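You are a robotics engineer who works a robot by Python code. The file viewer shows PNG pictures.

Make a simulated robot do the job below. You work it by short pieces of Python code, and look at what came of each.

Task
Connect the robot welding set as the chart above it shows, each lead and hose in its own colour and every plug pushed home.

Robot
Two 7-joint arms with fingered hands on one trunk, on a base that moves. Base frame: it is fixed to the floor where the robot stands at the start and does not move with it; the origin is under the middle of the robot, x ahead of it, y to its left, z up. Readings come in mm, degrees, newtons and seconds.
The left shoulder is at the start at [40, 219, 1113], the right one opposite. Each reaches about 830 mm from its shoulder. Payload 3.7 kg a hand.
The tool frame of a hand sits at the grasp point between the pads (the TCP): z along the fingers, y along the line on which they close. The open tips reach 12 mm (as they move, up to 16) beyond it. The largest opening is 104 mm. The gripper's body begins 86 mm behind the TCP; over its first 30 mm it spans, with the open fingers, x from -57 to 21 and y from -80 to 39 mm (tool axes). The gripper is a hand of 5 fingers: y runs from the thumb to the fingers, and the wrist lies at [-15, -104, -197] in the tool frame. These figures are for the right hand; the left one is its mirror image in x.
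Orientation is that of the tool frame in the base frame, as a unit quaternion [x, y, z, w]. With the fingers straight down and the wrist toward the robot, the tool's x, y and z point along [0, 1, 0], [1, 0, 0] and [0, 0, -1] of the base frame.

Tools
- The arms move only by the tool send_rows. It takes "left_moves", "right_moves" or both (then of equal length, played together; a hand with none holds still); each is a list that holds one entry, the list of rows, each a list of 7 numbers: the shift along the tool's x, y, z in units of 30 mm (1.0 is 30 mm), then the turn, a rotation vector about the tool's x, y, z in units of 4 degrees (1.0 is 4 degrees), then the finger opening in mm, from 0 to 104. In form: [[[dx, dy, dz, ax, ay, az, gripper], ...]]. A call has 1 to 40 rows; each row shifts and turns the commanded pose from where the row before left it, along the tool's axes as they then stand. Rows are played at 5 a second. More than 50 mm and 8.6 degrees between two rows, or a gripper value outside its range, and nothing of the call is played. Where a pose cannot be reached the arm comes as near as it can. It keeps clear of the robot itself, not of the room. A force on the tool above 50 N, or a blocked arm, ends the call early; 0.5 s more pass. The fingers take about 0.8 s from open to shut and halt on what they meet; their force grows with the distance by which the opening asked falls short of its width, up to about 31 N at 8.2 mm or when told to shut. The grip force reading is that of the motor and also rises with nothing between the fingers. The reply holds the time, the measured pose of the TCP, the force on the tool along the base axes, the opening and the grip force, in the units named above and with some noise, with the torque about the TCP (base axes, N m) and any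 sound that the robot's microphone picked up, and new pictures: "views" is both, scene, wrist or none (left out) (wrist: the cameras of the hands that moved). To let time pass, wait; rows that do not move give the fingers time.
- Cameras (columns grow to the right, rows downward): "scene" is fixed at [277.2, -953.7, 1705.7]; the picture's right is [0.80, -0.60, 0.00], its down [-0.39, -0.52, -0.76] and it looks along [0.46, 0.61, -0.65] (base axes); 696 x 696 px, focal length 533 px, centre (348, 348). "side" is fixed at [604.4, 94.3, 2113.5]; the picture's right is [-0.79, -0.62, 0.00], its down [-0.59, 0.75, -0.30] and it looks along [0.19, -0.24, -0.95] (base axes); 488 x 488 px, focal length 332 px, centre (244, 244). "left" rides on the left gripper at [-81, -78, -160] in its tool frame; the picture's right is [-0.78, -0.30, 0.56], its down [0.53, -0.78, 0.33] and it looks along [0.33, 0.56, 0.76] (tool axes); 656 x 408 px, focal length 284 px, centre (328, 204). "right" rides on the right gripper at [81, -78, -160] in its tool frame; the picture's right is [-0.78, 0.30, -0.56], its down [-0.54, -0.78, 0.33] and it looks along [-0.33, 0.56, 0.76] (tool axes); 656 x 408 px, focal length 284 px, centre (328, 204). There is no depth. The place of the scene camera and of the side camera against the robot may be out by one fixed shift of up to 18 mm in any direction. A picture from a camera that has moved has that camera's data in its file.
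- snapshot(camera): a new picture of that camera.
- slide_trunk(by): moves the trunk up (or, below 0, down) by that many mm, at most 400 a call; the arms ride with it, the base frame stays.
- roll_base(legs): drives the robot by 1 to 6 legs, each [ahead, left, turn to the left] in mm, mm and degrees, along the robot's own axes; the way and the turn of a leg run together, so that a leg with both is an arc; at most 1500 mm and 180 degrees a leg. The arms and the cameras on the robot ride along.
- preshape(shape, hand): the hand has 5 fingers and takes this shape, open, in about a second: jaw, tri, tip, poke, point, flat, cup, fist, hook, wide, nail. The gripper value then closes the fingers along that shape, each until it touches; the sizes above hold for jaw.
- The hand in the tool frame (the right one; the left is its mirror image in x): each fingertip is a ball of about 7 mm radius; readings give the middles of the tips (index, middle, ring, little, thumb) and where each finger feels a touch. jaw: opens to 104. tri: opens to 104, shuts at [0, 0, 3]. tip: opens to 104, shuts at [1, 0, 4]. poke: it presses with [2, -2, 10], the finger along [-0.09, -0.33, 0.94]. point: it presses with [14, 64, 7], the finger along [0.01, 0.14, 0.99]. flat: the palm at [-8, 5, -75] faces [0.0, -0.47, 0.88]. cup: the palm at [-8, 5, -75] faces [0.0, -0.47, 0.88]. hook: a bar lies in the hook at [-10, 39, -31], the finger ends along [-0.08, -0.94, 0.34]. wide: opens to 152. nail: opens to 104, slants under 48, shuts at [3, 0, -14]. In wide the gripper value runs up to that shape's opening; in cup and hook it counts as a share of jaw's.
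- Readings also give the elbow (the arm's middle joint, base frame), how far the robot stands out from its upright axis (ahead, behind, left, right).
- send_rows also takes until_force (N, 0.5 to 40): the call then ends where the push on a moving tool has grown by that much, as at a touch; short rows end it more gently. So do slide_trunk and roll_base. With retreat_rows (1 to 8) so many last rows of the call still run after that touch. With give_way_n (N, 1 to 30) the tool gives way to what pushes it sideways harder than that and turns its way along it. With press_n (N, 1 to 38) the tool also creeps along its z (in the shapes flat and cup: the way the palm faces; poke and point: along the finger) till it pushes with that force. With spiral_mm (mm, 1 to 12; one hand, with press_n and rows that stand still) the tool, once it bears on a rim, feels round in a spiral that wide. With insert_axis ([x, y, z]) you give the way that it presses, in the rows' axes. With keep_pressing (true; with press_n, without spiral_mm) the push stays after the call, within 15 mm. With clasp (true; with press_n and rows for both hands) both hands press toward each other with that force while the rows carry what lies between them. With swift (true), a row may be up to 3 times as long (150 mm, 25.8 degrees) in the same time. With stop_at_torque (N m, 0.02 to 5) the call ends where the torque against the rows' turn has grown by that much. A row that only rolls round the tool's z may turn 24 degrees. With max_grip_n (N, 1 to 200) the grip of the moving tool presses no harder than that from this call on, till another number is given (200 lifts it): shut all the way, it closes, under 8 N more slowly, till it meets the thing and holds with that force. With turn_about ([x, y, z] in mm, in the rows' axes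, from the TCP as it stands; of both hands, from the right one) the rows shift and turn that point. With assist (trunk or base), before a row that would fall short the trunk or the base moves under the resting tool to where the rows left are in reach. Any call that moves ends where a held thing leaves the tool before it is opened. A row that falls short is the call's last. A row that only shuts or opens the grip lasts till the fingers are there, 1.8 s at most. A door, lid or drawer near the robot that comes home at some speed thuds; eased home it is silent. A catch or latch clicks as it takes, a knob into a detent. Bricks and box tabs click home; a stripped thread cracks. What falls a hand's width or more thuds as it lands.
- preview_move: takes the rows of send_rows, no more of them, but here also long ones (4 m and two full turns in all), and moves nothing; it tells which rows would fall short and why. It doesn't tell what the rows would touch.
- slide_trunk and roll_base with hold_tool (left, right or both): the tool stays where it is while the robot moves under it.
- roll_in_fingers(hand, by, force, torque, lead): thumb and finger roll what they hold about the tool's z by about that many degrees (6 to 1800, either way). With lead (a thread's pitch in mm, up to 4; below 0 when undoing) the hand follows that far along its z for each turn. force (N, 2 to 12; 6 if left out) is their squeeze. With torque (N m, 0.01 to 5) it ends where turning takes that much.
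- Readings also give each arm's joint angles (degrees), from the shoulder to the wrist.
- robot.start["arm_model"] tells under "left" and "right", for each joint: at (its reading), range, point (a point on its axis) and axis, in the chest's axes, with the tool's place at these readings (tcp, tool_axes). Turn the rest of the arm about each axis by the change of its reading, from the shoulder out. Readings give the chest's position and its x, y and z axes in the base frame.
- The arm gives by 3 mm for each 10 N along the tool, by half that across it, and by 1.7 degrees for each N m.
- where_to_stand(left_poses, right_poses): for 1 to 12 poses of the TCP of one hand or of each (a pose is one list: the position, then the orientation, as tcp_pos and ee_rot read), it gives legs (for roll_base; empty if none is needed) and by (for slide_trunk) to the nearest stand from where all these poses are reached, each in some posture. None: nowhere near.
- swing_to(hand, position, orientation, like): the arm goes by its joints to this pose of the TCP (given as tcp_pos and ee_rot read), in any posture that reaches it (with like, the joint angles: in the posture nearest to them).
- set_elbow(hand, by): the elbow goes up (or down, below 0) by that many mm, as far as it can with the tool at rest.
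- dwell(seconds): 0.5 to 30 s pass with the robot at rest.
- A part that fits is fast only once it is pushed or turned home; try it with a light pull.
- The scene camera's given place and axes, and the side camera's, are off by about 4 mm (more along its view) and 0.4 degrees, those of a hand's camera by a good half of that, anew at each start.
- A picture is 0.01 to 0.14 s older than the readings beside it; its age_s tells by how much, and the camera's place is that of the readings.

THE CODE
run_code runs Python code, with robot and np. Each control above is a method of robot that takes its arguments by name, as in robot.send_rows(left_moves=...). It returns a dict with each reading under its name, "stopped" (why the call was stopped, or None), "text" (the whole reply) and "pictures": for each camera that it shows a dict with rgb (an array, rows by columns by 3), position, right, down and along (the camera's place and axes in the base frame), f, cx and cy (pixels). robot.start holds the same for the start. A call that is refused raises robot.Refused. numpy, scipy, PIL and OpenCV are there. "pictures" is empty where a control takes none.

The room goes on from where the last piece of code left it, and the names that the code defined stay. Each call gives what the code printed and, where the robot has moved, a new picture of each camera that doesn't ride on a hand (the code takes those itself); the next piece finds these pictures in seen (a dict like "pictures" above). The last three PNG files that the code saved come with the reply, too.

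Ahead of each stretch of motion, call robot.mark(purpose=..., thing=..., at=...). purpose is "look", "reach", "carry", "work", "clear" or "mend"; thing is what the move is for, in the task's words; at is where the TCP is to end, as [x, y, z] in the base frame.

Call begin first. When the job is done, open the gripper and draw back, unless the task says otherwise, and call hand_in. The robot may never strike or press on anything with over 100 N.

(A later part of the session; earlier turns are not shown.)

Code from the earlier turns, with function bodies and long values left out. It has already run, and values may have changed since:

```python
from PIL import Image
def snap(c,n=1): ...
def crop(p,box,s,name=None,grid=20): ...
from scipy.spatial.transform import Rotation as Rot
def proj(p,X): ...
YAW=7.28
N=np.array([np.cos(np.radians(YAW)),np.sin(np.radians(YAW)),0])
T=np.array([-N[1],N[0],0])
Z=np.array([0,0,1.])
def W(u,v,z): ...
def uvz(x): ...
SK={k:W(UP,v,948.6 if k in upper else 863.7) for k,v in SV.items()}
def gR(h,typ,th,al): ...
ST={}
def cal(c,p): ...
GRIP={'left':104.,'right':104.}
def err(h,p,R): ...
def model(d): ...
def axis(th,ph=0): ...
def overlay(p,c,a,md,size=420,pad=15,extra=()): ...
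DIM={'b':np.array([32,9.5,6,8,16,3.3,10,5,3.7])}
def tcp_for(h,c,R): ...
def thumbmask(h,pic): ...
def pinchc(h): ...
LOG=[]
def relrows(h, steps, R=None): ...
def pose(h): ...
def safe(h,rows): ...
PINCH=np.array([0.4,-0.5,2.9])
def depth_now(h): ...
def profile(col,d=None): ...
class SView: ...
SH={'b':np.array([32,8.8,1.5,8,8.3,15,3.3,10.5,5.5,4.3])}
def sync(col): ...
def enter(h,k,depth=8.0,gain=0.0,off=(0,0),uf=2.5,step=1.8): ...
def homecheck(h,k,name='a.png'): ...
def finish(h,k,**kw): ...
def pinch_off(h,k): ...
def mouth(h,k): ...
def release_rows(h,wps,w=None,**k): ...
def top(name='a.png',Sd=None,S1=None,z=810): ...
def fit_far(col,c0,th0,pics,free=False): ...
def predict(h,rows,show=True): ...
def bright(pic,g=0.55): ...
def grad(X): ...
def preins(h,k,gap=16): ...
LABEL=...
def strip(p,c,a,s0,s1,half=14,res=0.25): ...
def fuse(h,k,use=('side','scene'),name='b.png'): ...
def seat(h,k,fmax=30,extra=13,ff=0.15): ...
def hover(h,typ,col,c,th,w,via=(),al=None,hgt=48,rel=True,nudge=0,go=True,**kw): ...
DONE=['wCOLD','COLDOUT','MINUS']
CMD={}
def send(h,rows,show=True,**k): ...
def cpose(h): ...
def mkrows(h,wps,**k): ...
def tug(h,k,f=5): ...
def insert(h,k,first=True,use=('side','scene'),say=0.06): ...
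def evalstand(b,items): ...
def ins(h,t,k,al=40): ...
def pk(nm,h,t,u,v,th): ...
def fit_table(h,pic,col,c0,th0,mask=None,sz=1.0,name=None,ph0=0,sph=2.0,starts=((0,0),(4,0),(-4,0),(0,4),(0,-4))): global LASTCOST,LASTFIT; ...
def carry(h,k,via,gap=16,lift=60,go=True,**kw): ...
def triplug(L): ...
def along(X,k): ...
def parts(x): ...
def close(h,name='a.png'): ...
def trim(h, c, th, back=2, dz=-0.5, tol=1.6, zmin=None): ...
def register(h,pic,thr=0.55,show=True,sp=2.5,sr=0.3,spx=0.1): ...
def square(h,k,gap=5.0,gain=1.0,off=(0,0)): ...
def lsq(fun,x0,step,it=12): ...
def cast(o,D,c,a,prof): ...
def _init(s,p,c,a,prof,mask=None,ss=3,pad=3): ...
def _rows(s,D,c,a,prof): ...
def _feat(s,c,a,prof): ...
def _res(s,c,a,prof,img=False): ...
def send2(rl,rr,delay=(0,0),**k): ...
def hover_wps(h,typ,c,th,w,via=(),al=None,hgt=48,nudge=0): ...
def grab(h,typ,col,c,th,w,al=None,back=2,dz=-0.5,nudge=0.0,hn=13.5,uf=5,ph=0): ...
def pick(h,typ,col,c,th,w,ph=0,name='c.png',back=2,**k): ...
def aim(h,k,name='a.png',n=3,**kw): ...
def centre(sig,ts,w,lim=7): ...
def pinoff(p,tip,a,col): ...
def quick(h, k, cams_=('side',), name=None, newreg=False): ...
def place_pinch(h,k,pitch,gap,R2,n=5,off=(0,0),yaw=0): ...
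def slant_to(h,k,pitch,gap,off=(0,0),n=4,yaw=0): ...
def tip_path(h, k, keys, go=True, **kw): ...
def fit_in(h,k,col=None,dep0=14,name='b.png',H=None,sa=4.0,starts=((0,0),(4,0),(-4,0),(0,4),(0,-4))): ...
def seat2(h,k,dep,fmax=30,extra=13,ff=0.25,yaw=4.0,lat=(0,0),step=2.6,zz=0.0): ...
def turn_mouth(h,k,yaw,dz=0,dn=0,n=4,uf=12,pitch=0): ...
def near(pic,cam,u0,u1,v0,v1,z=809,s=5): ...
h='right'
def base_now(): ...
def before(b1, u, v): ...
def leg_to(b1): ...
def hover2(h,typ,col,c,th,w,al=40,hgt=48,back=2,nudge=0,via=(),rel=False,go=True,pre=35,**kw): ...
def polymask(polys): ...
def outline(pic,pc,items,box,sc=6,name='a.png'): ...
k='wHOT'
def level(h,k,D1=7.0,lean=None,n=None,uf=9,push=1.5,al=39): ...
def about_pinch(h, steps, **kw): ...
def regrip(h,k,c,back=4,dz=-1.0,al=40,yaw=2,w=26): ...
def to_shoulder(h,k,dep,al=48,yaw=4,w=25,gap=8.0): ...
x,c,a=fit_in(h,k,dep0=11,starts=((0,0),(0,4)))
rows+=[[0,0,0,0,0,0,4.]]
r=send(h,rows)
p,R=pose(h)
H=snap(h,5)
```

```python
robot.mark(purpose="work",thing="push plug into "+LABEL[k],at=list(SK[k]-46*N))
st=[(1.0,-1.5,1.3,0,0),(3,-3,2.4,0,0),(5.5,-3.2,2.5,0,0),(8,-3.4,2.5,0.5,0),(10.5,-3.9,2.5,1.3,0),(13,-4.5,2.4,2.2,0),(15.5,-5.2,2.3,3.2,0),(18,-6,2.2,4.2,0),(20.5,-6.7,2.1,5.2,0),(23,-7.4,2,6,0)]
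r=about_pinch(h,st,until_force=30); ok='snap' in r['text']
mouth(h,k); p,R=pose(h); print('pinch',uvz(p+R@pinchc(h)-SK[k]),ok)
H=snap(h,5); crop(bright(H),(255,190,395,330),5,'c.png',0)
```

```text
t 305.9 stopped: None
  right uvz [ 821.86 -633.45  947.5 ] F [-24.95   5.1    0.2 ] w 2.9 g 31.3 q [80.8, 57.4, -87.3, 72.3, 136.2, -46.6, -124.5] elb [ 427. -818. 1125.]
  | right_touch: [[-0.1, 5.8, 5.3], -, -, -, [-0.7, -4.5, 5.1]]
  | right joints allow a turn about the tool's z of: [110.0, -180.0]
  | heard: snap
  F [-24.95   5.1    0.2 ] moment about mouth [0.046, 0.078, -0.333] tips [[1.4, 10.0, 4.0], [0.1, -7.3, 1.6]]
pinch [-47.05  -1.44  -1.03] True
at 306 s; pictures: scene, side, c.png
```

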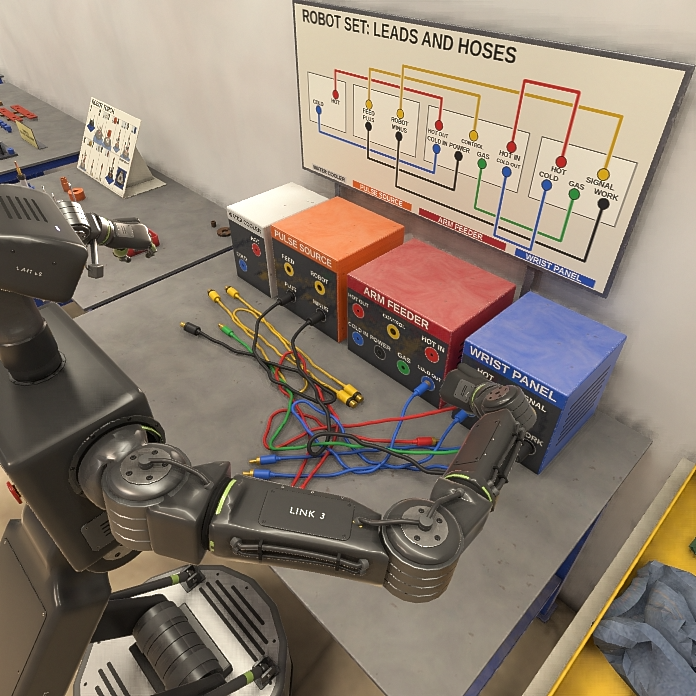

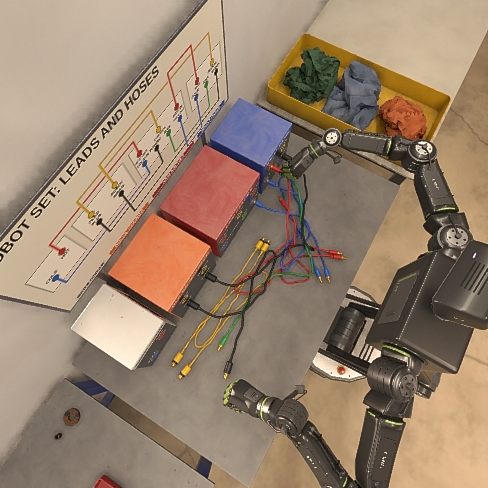

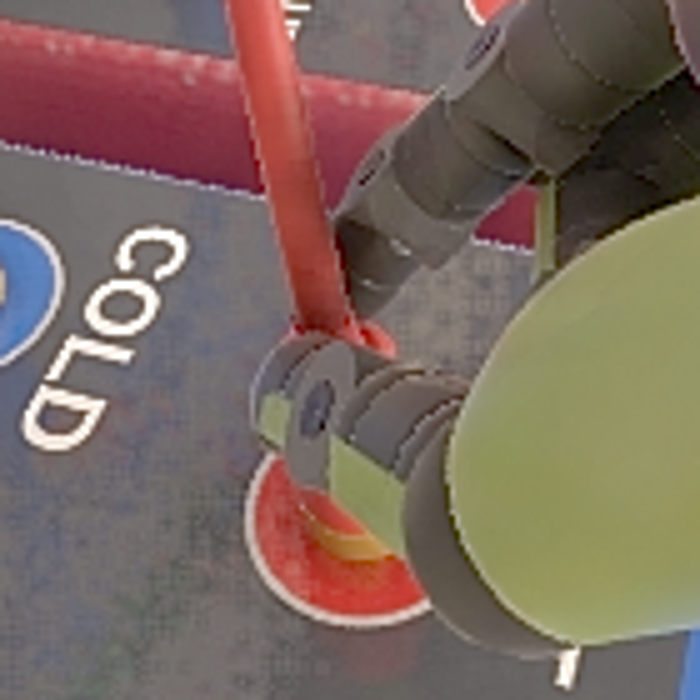

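```python
robot.mark(purpose="work",thing="light pull on the plug in "+LABEL[k],at=list(pose(h)[0]-2*N))
r=about_pinch(h,[(-5,1.5,0,-1.5,0),(-11,3,0,-3.5,0),(-15.5,4.3,0,-5,0),(-17.5,4.8,0,-5.5,0)])
mouth(h,k); p,R=pose(h); print('pinch',uvz(p+R@pinchc(h)-SK[k]))
H=snap(h,5); Sd,S1=top('top.png'); pics=[cal('side',Sd),cal('scene',S1)]
c2,th2=fit_far('r',W(768,-572,809),YAW-40,pics)
c2,th2=fit_table(h,H,'r',c2,th2,name='a.png',sz=3,sph=4)
Image.fromarray(np.hstack([near(Sd,'side',670,850,-670,-480,s=3.5),near(S1,'scene',670,850,-670,-480,s=3.5)])).save('c.png')
```

```text
t 306.9 stopped: None
  right uvz [ 820.8  -632.21  946.8 ] F [-0.34  2.06  0.4 ] w 2.3 g 30.6 q [82.1, 61.0, -90.1, 81.1, 130.7, -36.7, -114.8] elb [ 413. -830. 1131.]
  | right_touch: [[0.6, 4.5, 5.4], -, -, -, [-0.2, -3.1, 4.0]]
  | right joints allow a turn about the tool's z of: [360.0, -190.0]
  F [-0.34  2.06  0.4 ] moment about mouth [0.002, 0.04, -0.104] tips [[0.7, 9.0, 4.4], [-0.4, -8.3, 2.4]]
pinch [-47.92   0.2   -2.39]
  far: c [ 833.52 -471.45  810.28] uv [ 767.06 -573.27  810.28] th -33.0 cost 1.89
  table: c [ 839.93 -470.57  808.45] uv [ 773.52 -573.21  808.45] th -12.5 pitch -21.7 cost 1.52
at 307 s; pictures: scene, side, top.png, a.png, c.png
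```

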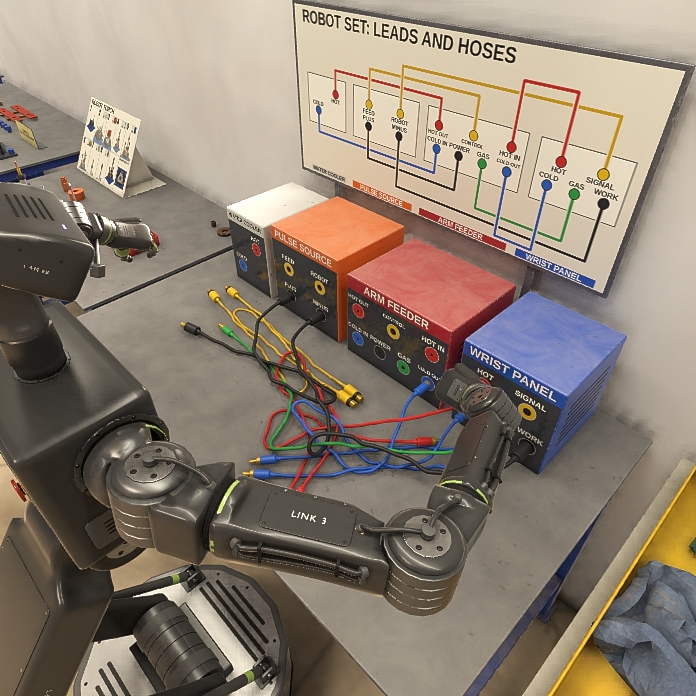

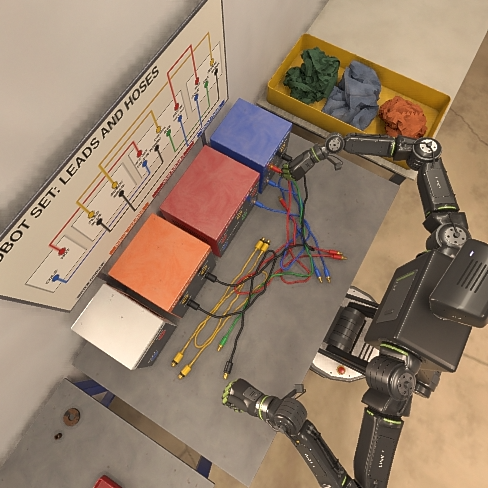

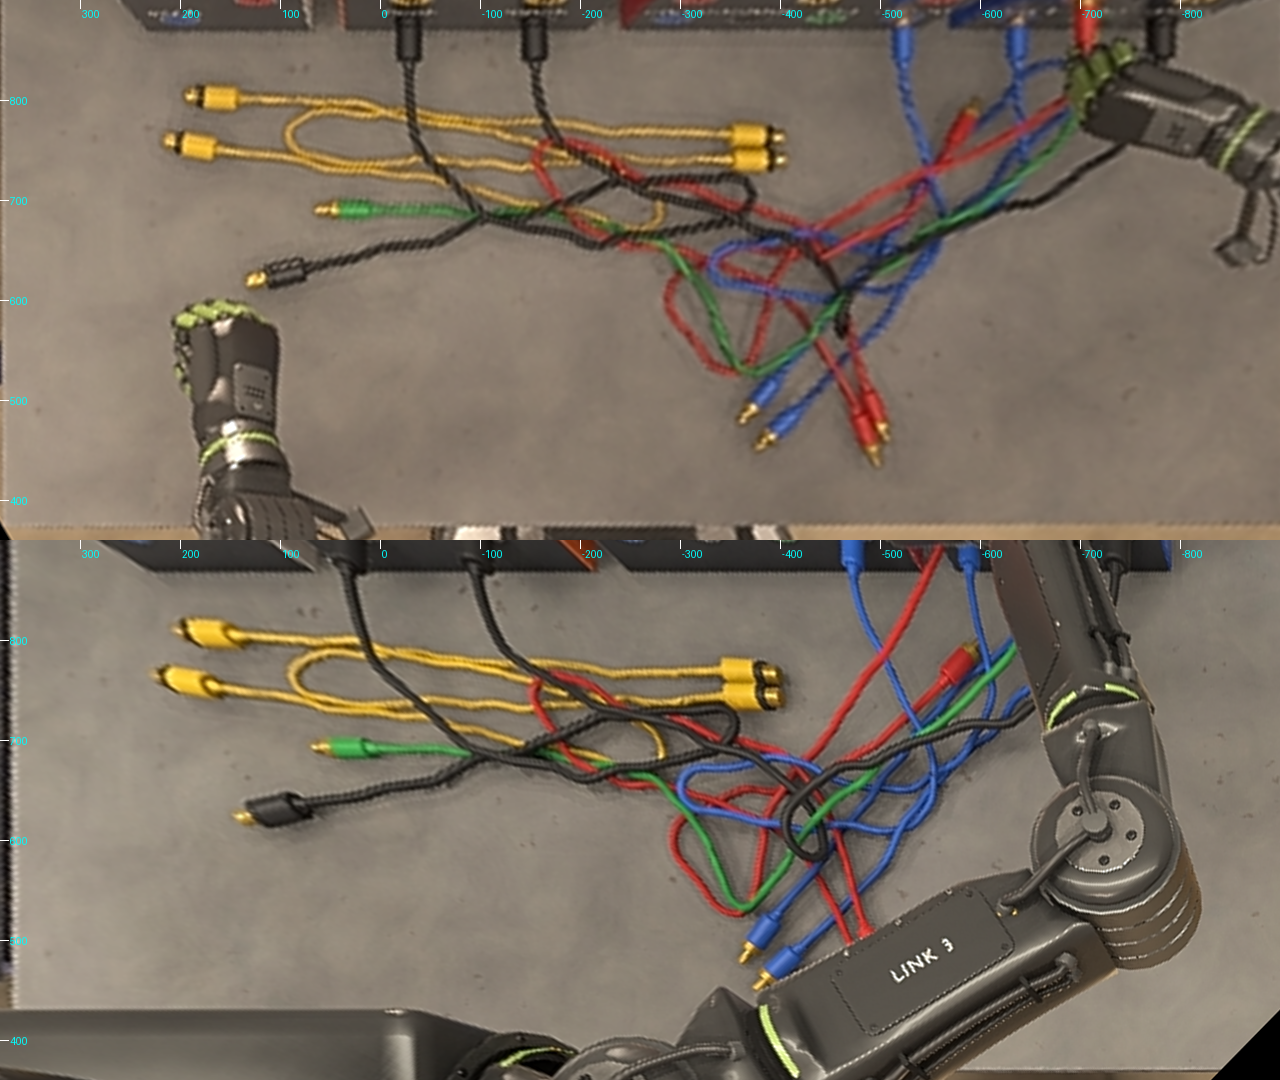

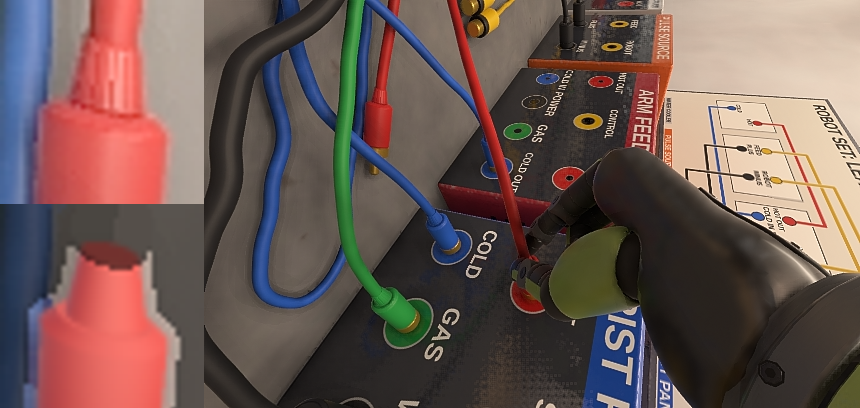

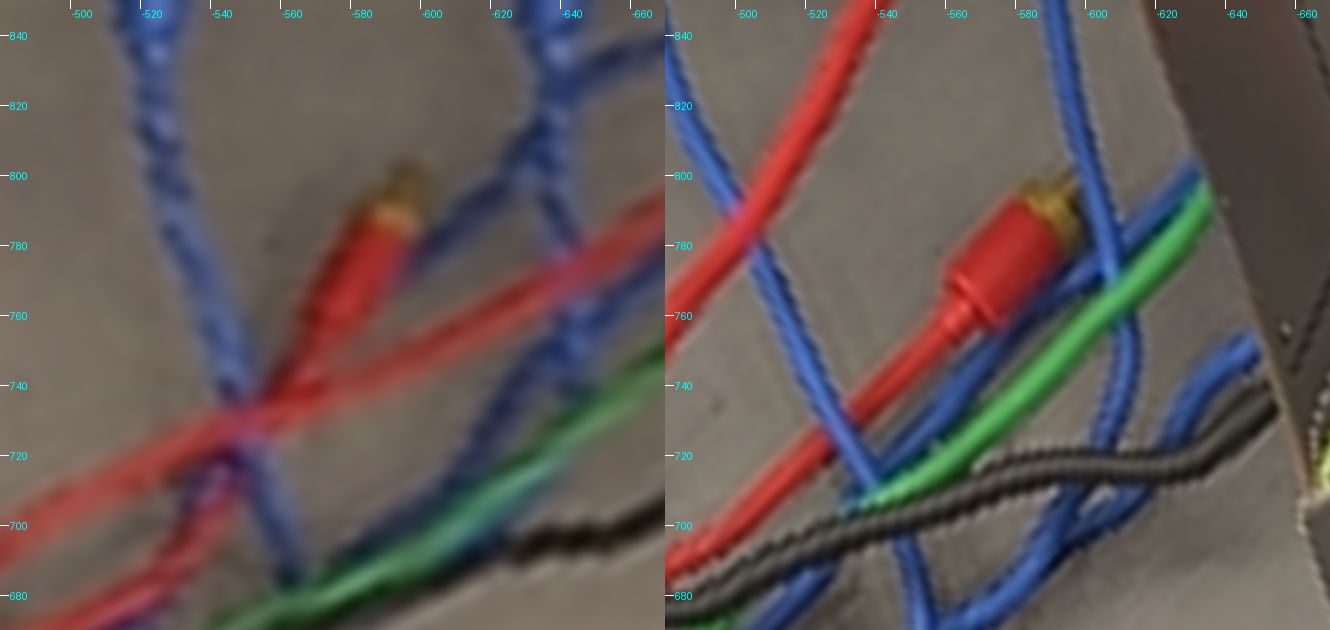

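```python
r=send(h,relrows(h,[-2*N+0.4*T,-1.6*N+0.4*T]),show=False); mouth(h,k); p,R=pose(h); print('pinch',uvz(p+R@pinchc(h)-SK[k]),[l for l in r['text'].split('\n') if 'heard' in l])
def fit_multi(col,c0,th0,ph0,pics,masks=None,name=None,sz=6,sph=12,wts=None):
    pf=profile(col); x=np.r_[c0,th0,ph0]; x00=x.copy(); masks=masks or [None]*len(pics); wts=wts or [1]*len(pics)
    for rep in range(4):
        Vs=[SView(p,x[:3],axis(x[3],x[4]),pf,m,pad=2) for p,m in zip(pics,masks)]; x0=x.copy()
        x,c=lsq(lambda x:np.concatenate([w*v.res(x[:3],axis(x[3],x[4]),pf) for v,w in zip(Vs,wts)]+[np.repeat([(x[2]-x00[2])/sz,(x[4]-x00[4])/sph],25)]),x,[.5,.5,.5,1.2,1.2],8)
        if np.abs(x-x0).max()<0.3: break
    print('  multi: uvz',uvz(x[:3]),'th rel %.1f pitch %.1f cost %.2f'%(x[3]-YAW,x[4],c))
    if name: Image.fromarray(np.hstack([np.vstack([overlay(q_,x[:3],axis(x[3],x[4]),model(DIM[col]),size=300,pad=16)]) for q_ in pics])).save(name)
    return x[:3],x[3],x[4],c
H=snap(h,5); Sd=snap('side',10); S1=snap('scene',10); pics=[cal(h,H),cal('side',Sd),cal('scene',S1)]
for ph0 in (0,-15):
    res=fit_multi('r',W(768,-573,812),YAW-33,ph0,pics,name='a.png',wts=[1,2,2])
```

```text
F [6.34 1.51 1.5 ] moment about mouth [-0.004, 0.074, -0.085] tips [[0.7, 9.0, 4.4], [-0.4, -8.3, 2.4]]
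pinch [-48.72   0.15  -1.18] []
  multi: uvz [ 767.56 -573.42  811.59] th rel -34.2 pitch -1.0 cost 3.42
  multi: uvz [ 768.8  -572.67  811.14] th rel -27.4 pitch -17.8 cost 2.70
at 308 s; pictures: scene, side, a.png
```

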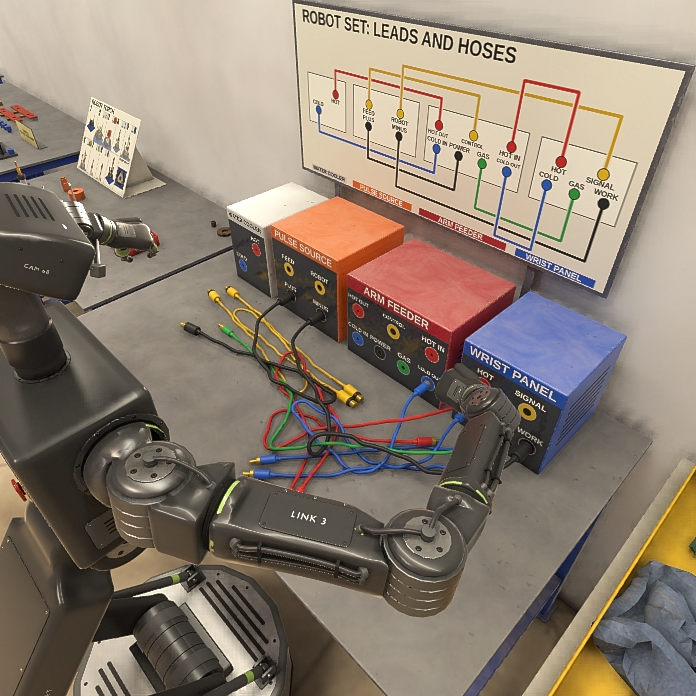

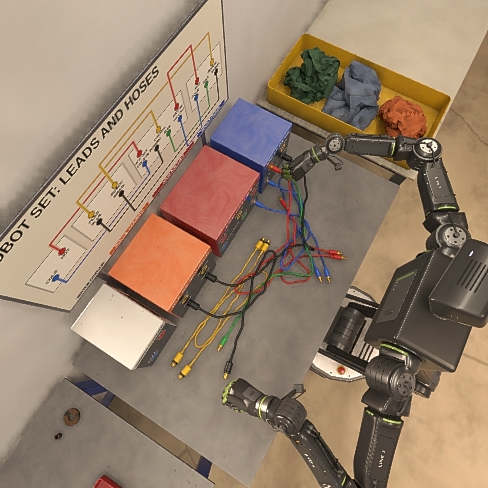

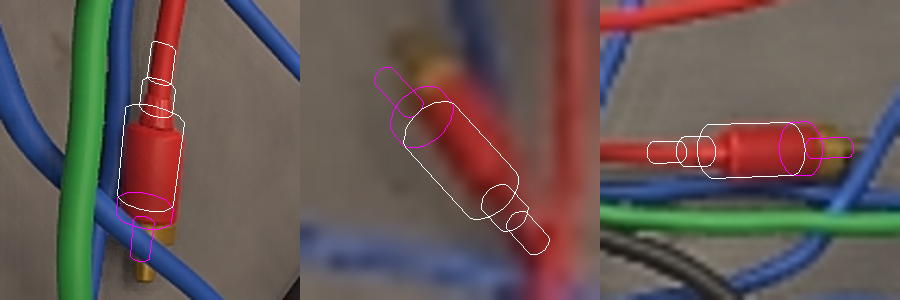

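```python
DONE.append('wHOT')
best=None
for z0 in (813,819):
  for ph0 in (-5,-15):
    res=fit_multi('r',W(771,-579,z0),YAW-30,ph0,pics,wts=[1,2,2])
    if best is None or res[3]<best[3]: best=res
res=fit_multi('r',best[0],best[1],best[2],pics,name='a.png',wts=[1,2,2])
```

```text
multi: uvz [ 769.7  -578.91  815.42] th rel -32.1 pitch -11.8 cost 2.75
  multi: uvz [ 770.8  -578.51  813.5 ] th rel -35.0 pitch -11.9 cost 2.71
  multi: uvz [ 767.57 -579.34  817.63] th rel -22.6 pitch -19.5 cost 2.18
  multi: uvz [ 768.75 -578.95  816.71] th rel -23.2 pitch -18.9 cost 2.21
  multi: uvz [ 767.53 -579.35  817.61] th rel -22.6 pitch -19.6 cost 2.15
at 308 s; pictures: a.png
```

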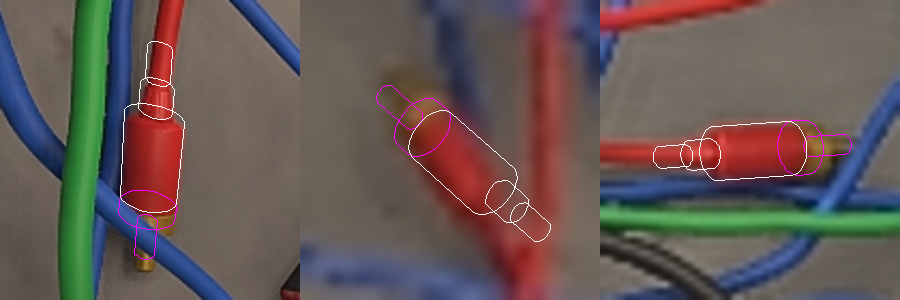

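```python
c2=W(769,-579,817); th2=YAW-27; ph2=-17; CMD[h]=None
Rg=gR(h,'L',th2,30); pt=tcp_for(h,c2-8*axis(th2,ph2),Rg); y_=Rg[:,1]; p,R=pose(h)
w=28; GRIP[h]=w
rows=[[0,0,0,0,0,0,float(w)]]+mkrows(h,[(p-15*N+38*Z,R,w),(pt+45*y_+160*Z,Rg,w),(pt+45*y_+76*Z,Rg,w),(pt+5*y_+50*Z,Rg,w),(pt+42*Z,Rg,w)],vmax=26); GRIP[h]=0
predict(h,rows); print(len(rows))
if safe(h,rows):
    robot.mark(purpose="clear",thing="red plug",at=list(p-15*N+38*Z)); send(h,rows[:1],show=False)
    robot.mark(purpose="reach",thing="red plug",at=list(pt)); r=send(h,rows[1:])
    H=snap(h,5); LOG.append(('above r',H,dict(ST))); Image.fromarray(H['rgb']).resize((1312,816),Image.LANCZOS).save('h.png')
    Sd=snap('side',10); S1=snap('scene',10)
    res=fit_multi('r',c2,th2,ph2,[cal(h,H)],masks=[thumbmask(h,H)],name='a.png',sz=2,sph=4)
```

```text
predicted q [  95.   55. -118.  102.   57.  -24.   -3.] e 0.0 elbow [ 439. -808. 1162.] lowest 1130
15
t 312.5 stopped: None
  right uvz [ 757.61 -572.92  868.7 ] F [5.34 0.73 5.5 ] w 26.9 g 0.2 q [93.7, 55.9, -115.3, 102.8, 57.8, -26.0, -5.3] elb [ 437. -814. 1156.]
  | right joints allow a turn about the tool's z of: [130.0, 0.0]
  multi: uvz [ 767.2  -579.21  817.7 ] th rel -27.0 pitch -17.1 cost 1.17
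at 313 s; pictures: scene, side, h.png, a.png
```

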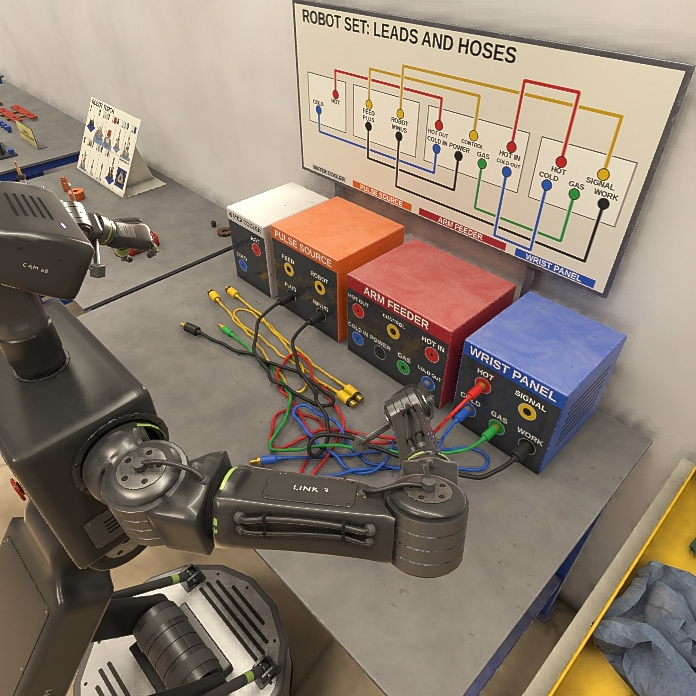

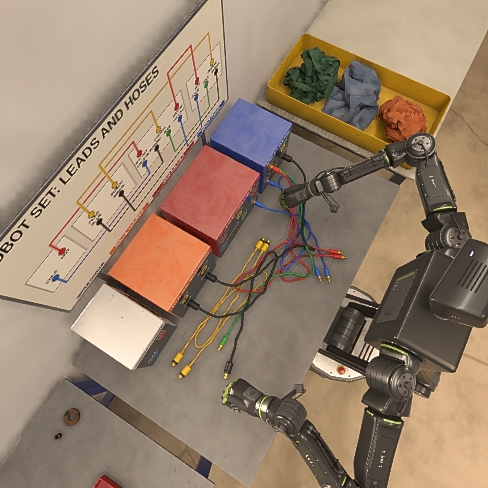

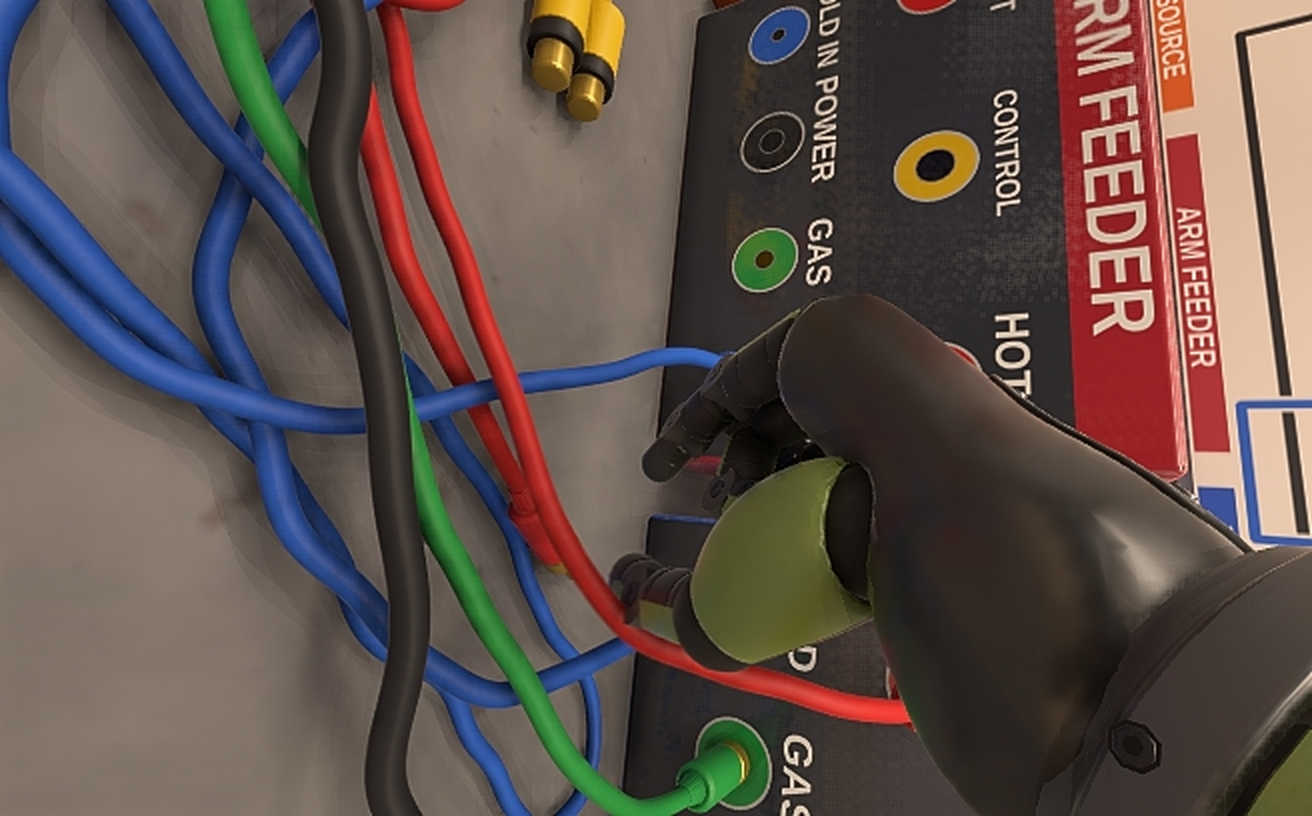

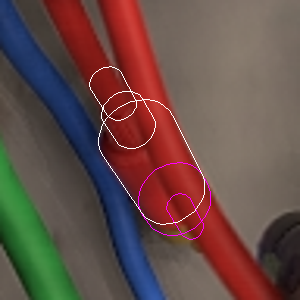

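```python
top('top.png',Sd,S1); crop(S1,(230,330,560,500),4,'c.png',0); crop(Sd,(240,140,360,310),6,'d.png',0)
print(ST.get('right_touch'),ST['right_ft_torque'],np.array(ST[h+'_fingertips'])[[0,4]])
```

```text
[[0.9, 4.9, 5.2], None, None, None, [0.0, -3.1, 4.2]] [-0.22, 0.09, 0.13] [[ -0.3  21.8   3.7]
 [ -3.5 -19.1   2.3]]
at 313 s; pictures: top.png, c.png, d.png
```

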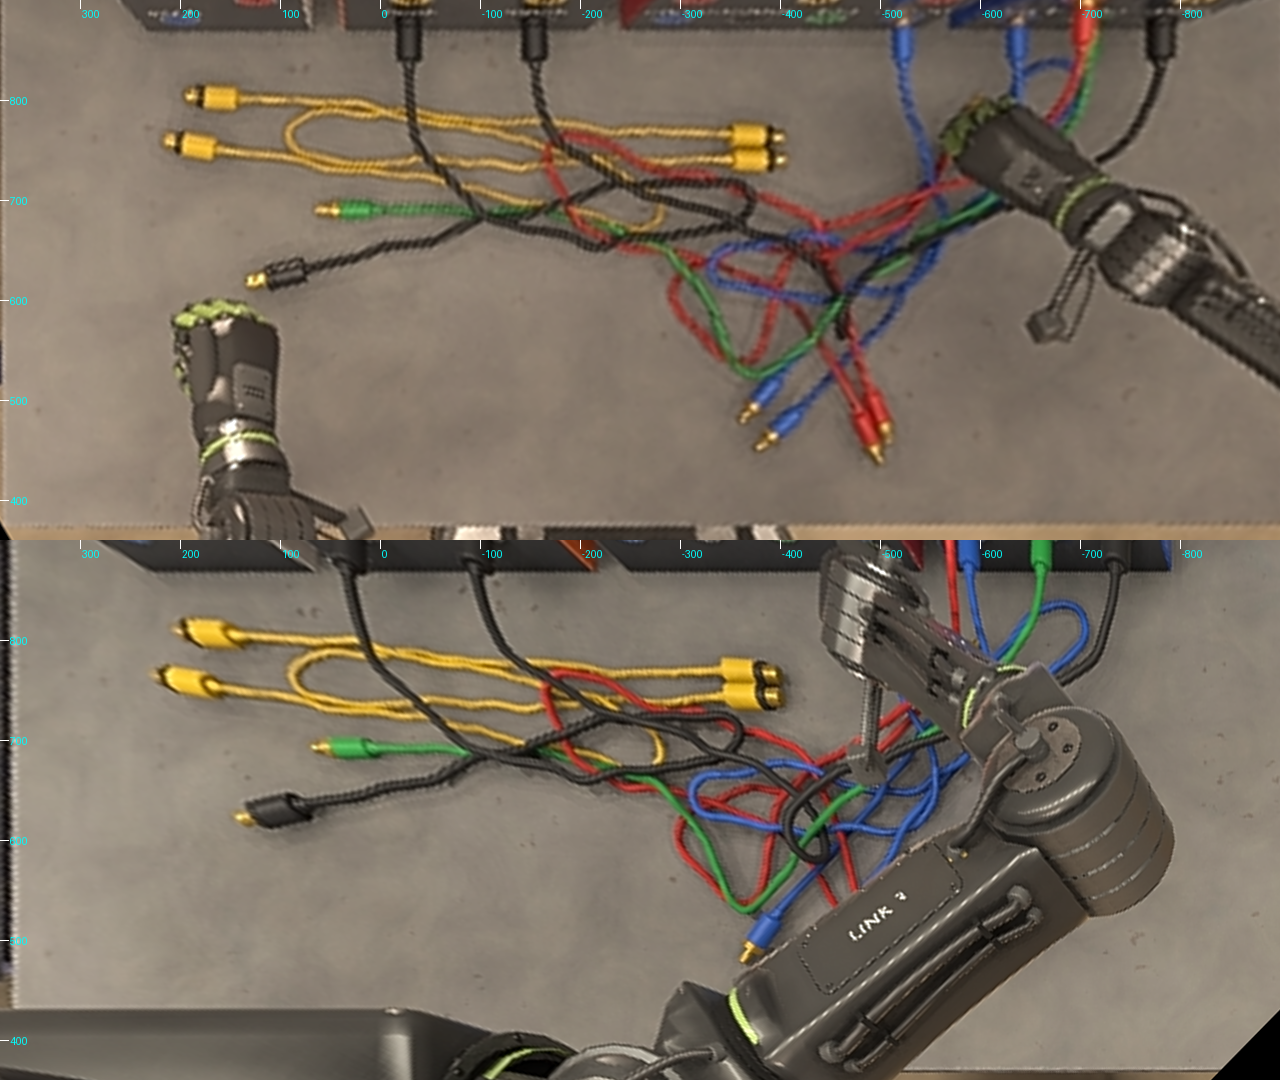

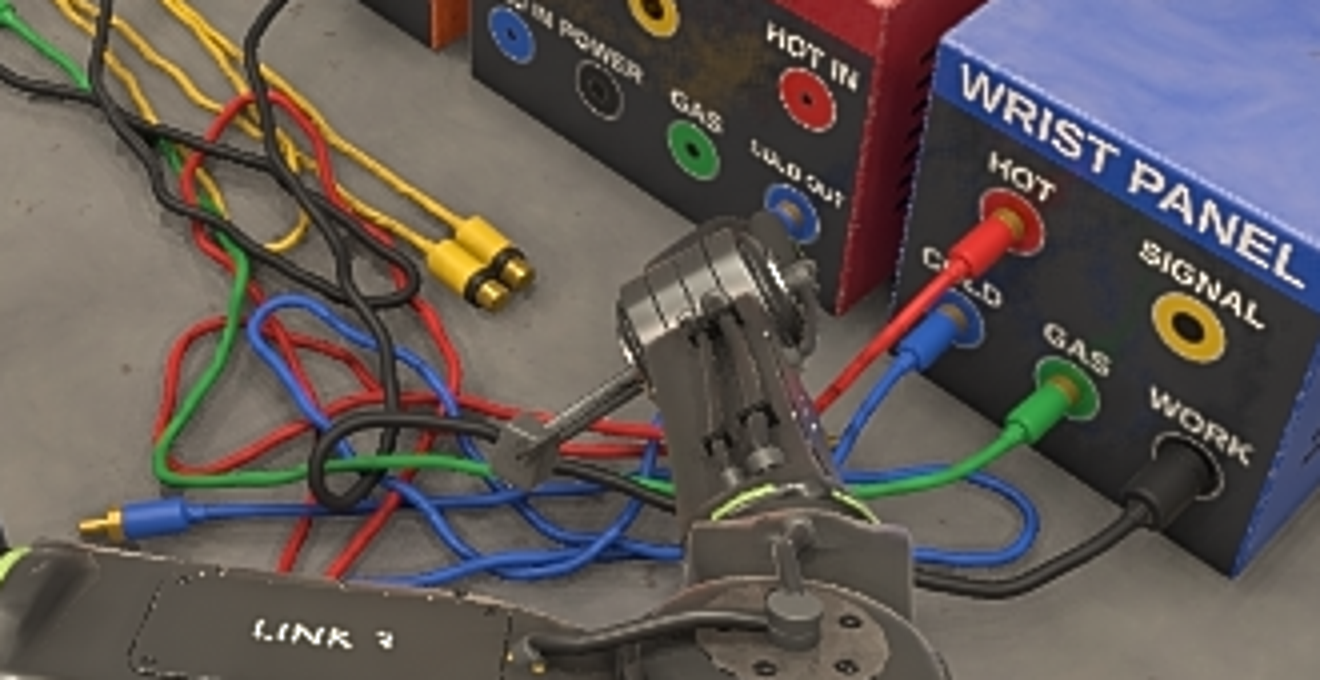

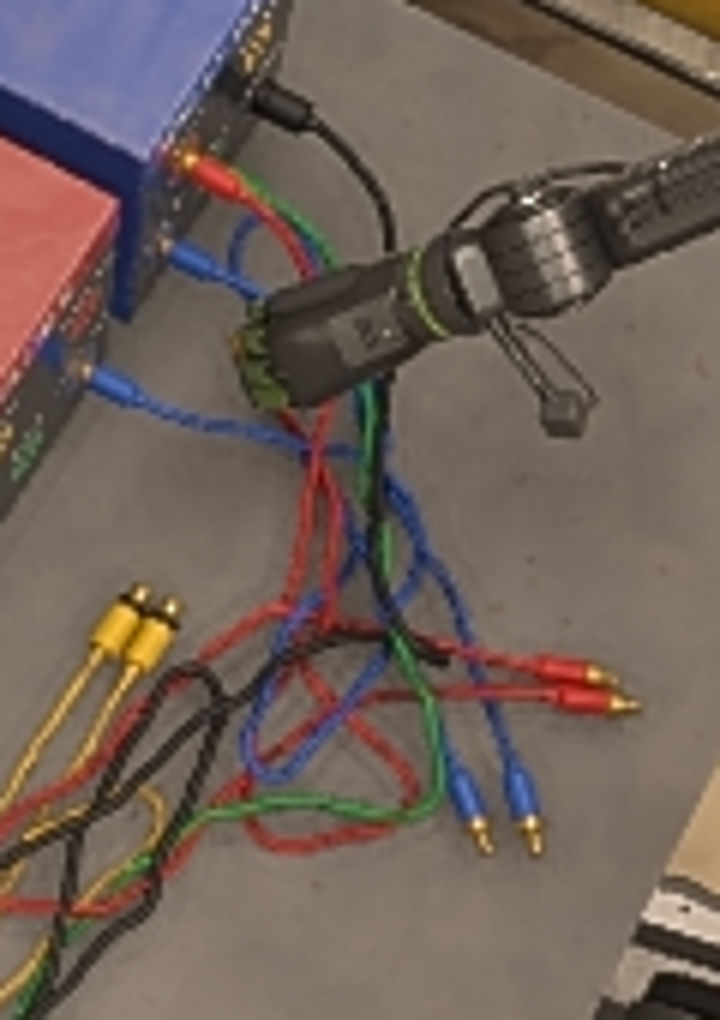

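```python
H=snap(h,12); pc=cal(h,H)
sh=SH['r']
im1=outline(H,pc,[],np.array((235,225,305,305)),9,None)
im2=outline(H,pc,[(W(769,-579,817),axis(YAW-27,-17),sh)],np.array((235,225,305,305)),9,None)
Image.fromarray(np.hstack([np.array(im1),np.array(im2)])).save('a.png')
```

```text
at 313 s; pictures: a.png
```

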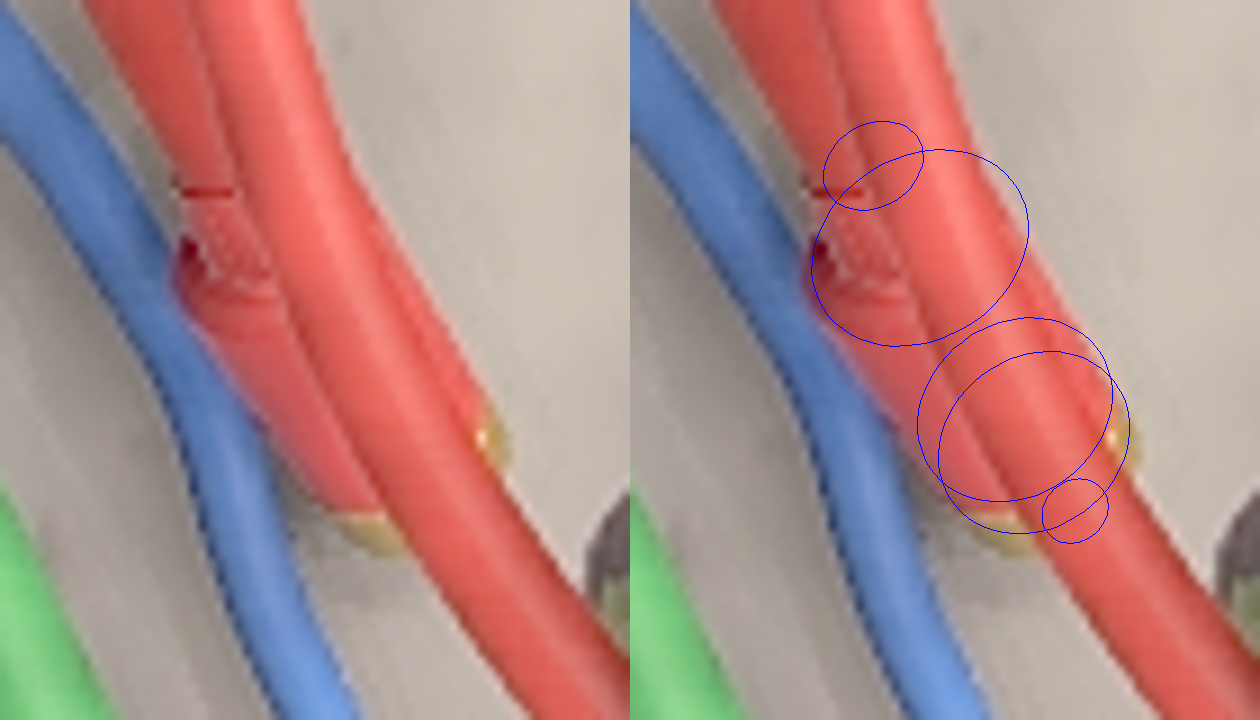

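```python
c2=W(769,-580.3,816.3); th2=YAW-27; ph2=-15
Rg=gR(h,'L',th2,30); pt=tcp_for(h,c2-7*axis(th2,ph2)-0.5*Z,Rg); CMD[h]=None
p,R=pose(h)
r=send(h,mkrows(h,[(np.r_[pt[:2],pt[2]+25],Rg,26),(pt,Rg,26)],vmax=5,ease=1,blend=0.25),until_force=7); err(h,pt,Rg)
H=snap(h,5); LOG.append(('open r',H,dict(ST))); Image.fromarray(H['rgb']).resize((1312,816),Image.LANCZOS).save('h.png'); print(np.array(ST[h+'_fingertips'])[[0,4]])
```

```text
t 315.1 stopped: stopped in row 8 (right hand): the force on the tool changed by as much as was asked; the commanded pose now lies on the row's line, as far along as the tool got
  right uvz [ 767.   -575.13  850.1 ] F [5.28 0.33 8.  ] w 27.2 g 0.0 q [90.8, 54.3, -114.9, 99.5, 55.9, -24.2, -5.0] elb [ 444. -807. 1150.]
  | right joints allow a turn about the tool's z of: [220.0, 0.0]
  | stopped in row 8 (right hand): the force on the tool changed by as much as was asked; the commanded pose now lies on the row's line, as far along as the tool got
  err uvz [ 4.12  0.83 27.97] rot [-0.95 -0.17  0.72]
[[  0.3  21.2   3.8]
 [  2.9 -22.    3. ]]
at 315 s; pictures: scene, side, h.png
```

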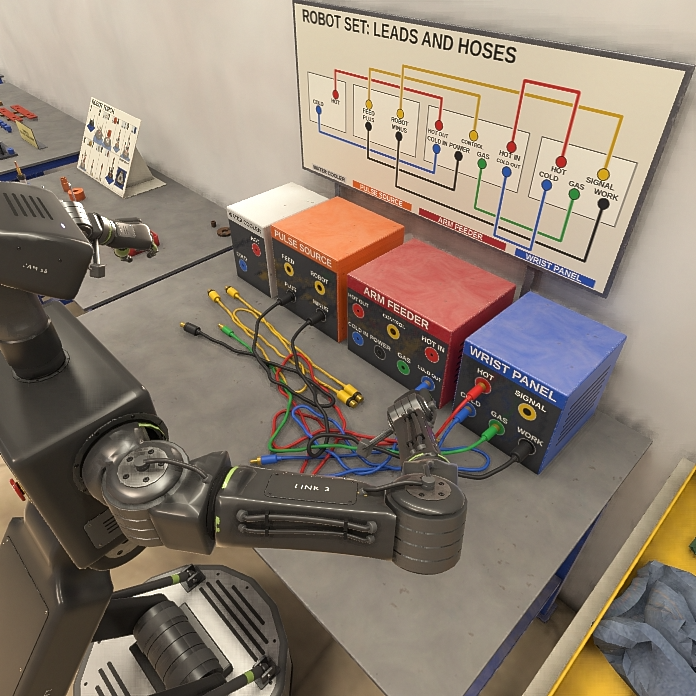

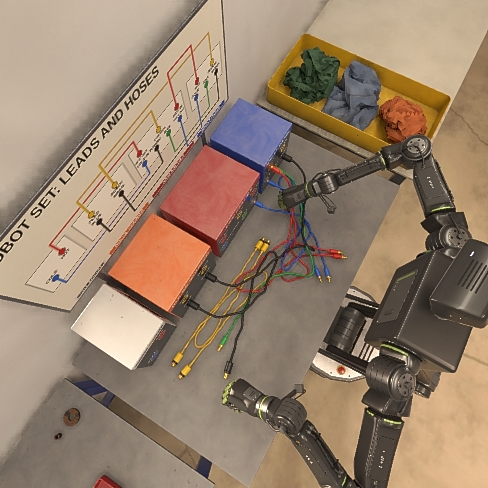

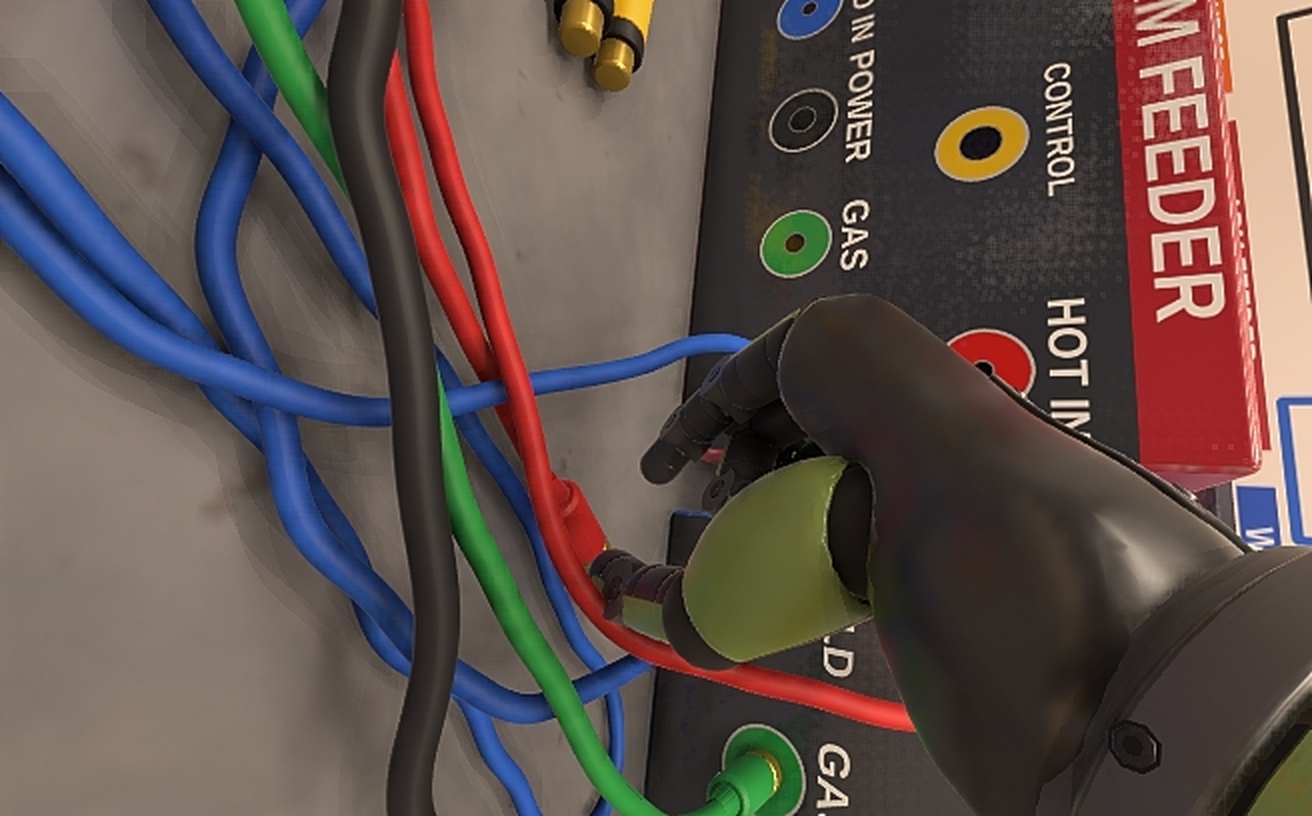

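```python
def rollR(R,th,ph,deg): return Rot.from_rotvec(np.radians(deg)*axis(th,ph)).as_matrix()@R
Rg=rollR(gR(h,'L',th2,25),th2,ph2,-24); print(uvz(Rg[:,1]),uvz(Rg[:,2]))
pt=tcp_for(h,c2-5*axis(th2,ph2)-0.3*Z,Rg); CMD[h]=None
rows=mkrows(h,[(pt+27*Z,Rg,22)],vmax=6,wmax=6,ease=1); predict(h,rows)
if safe(h,rows):
    r=send(h,rows); print(np.array(ST[h+'_fingertips'])[[0,4]])
    H=snap(h,8); pc=cal(h,H); Image.fromarray(H['rgb']).resize((1312,816),Image.LANCZOS).save('h.png')
    q=proj(pc,c2).astype(int); b=np.array((q[0]-35,q[1]-40,q[0]+35,q[1]+40))
    Image.fromarray(np.hstack([np.array(outline(H,pc,[],b,8,None)),np.array(outline(H,pc,[(c2,axis(th2,ph2),SH['r'])],b,8,None))])).save('a.png')
```

```text
[ 0.32  0.86 -0.39] [ 0.25 -0.48 -0.84]
  predicted q [ 100.   40. -123.   89.   83.  -42.  -27.] e 0.0 elbow [ 495. -747. 1187.] lowest 1158
t 316.7 stopped: None
  right uvz [ 759.43 -576.78  844.  ] F [-0.56  2.69  0.7 ] w 23.7 g 0.1 q [98.4, 40.7, -121.0, 89.8, 82.0, -43.3, -25.9] elb [ 493. -754. 1181.]
  | right joints allow a turn about the tool's z of: [190.0, -140.0]
[[  0.   18.8   4.1]
 [  0.9 -18.7   2.9]]
at 317 s; pictures: scene, side, h.png, a.png
```

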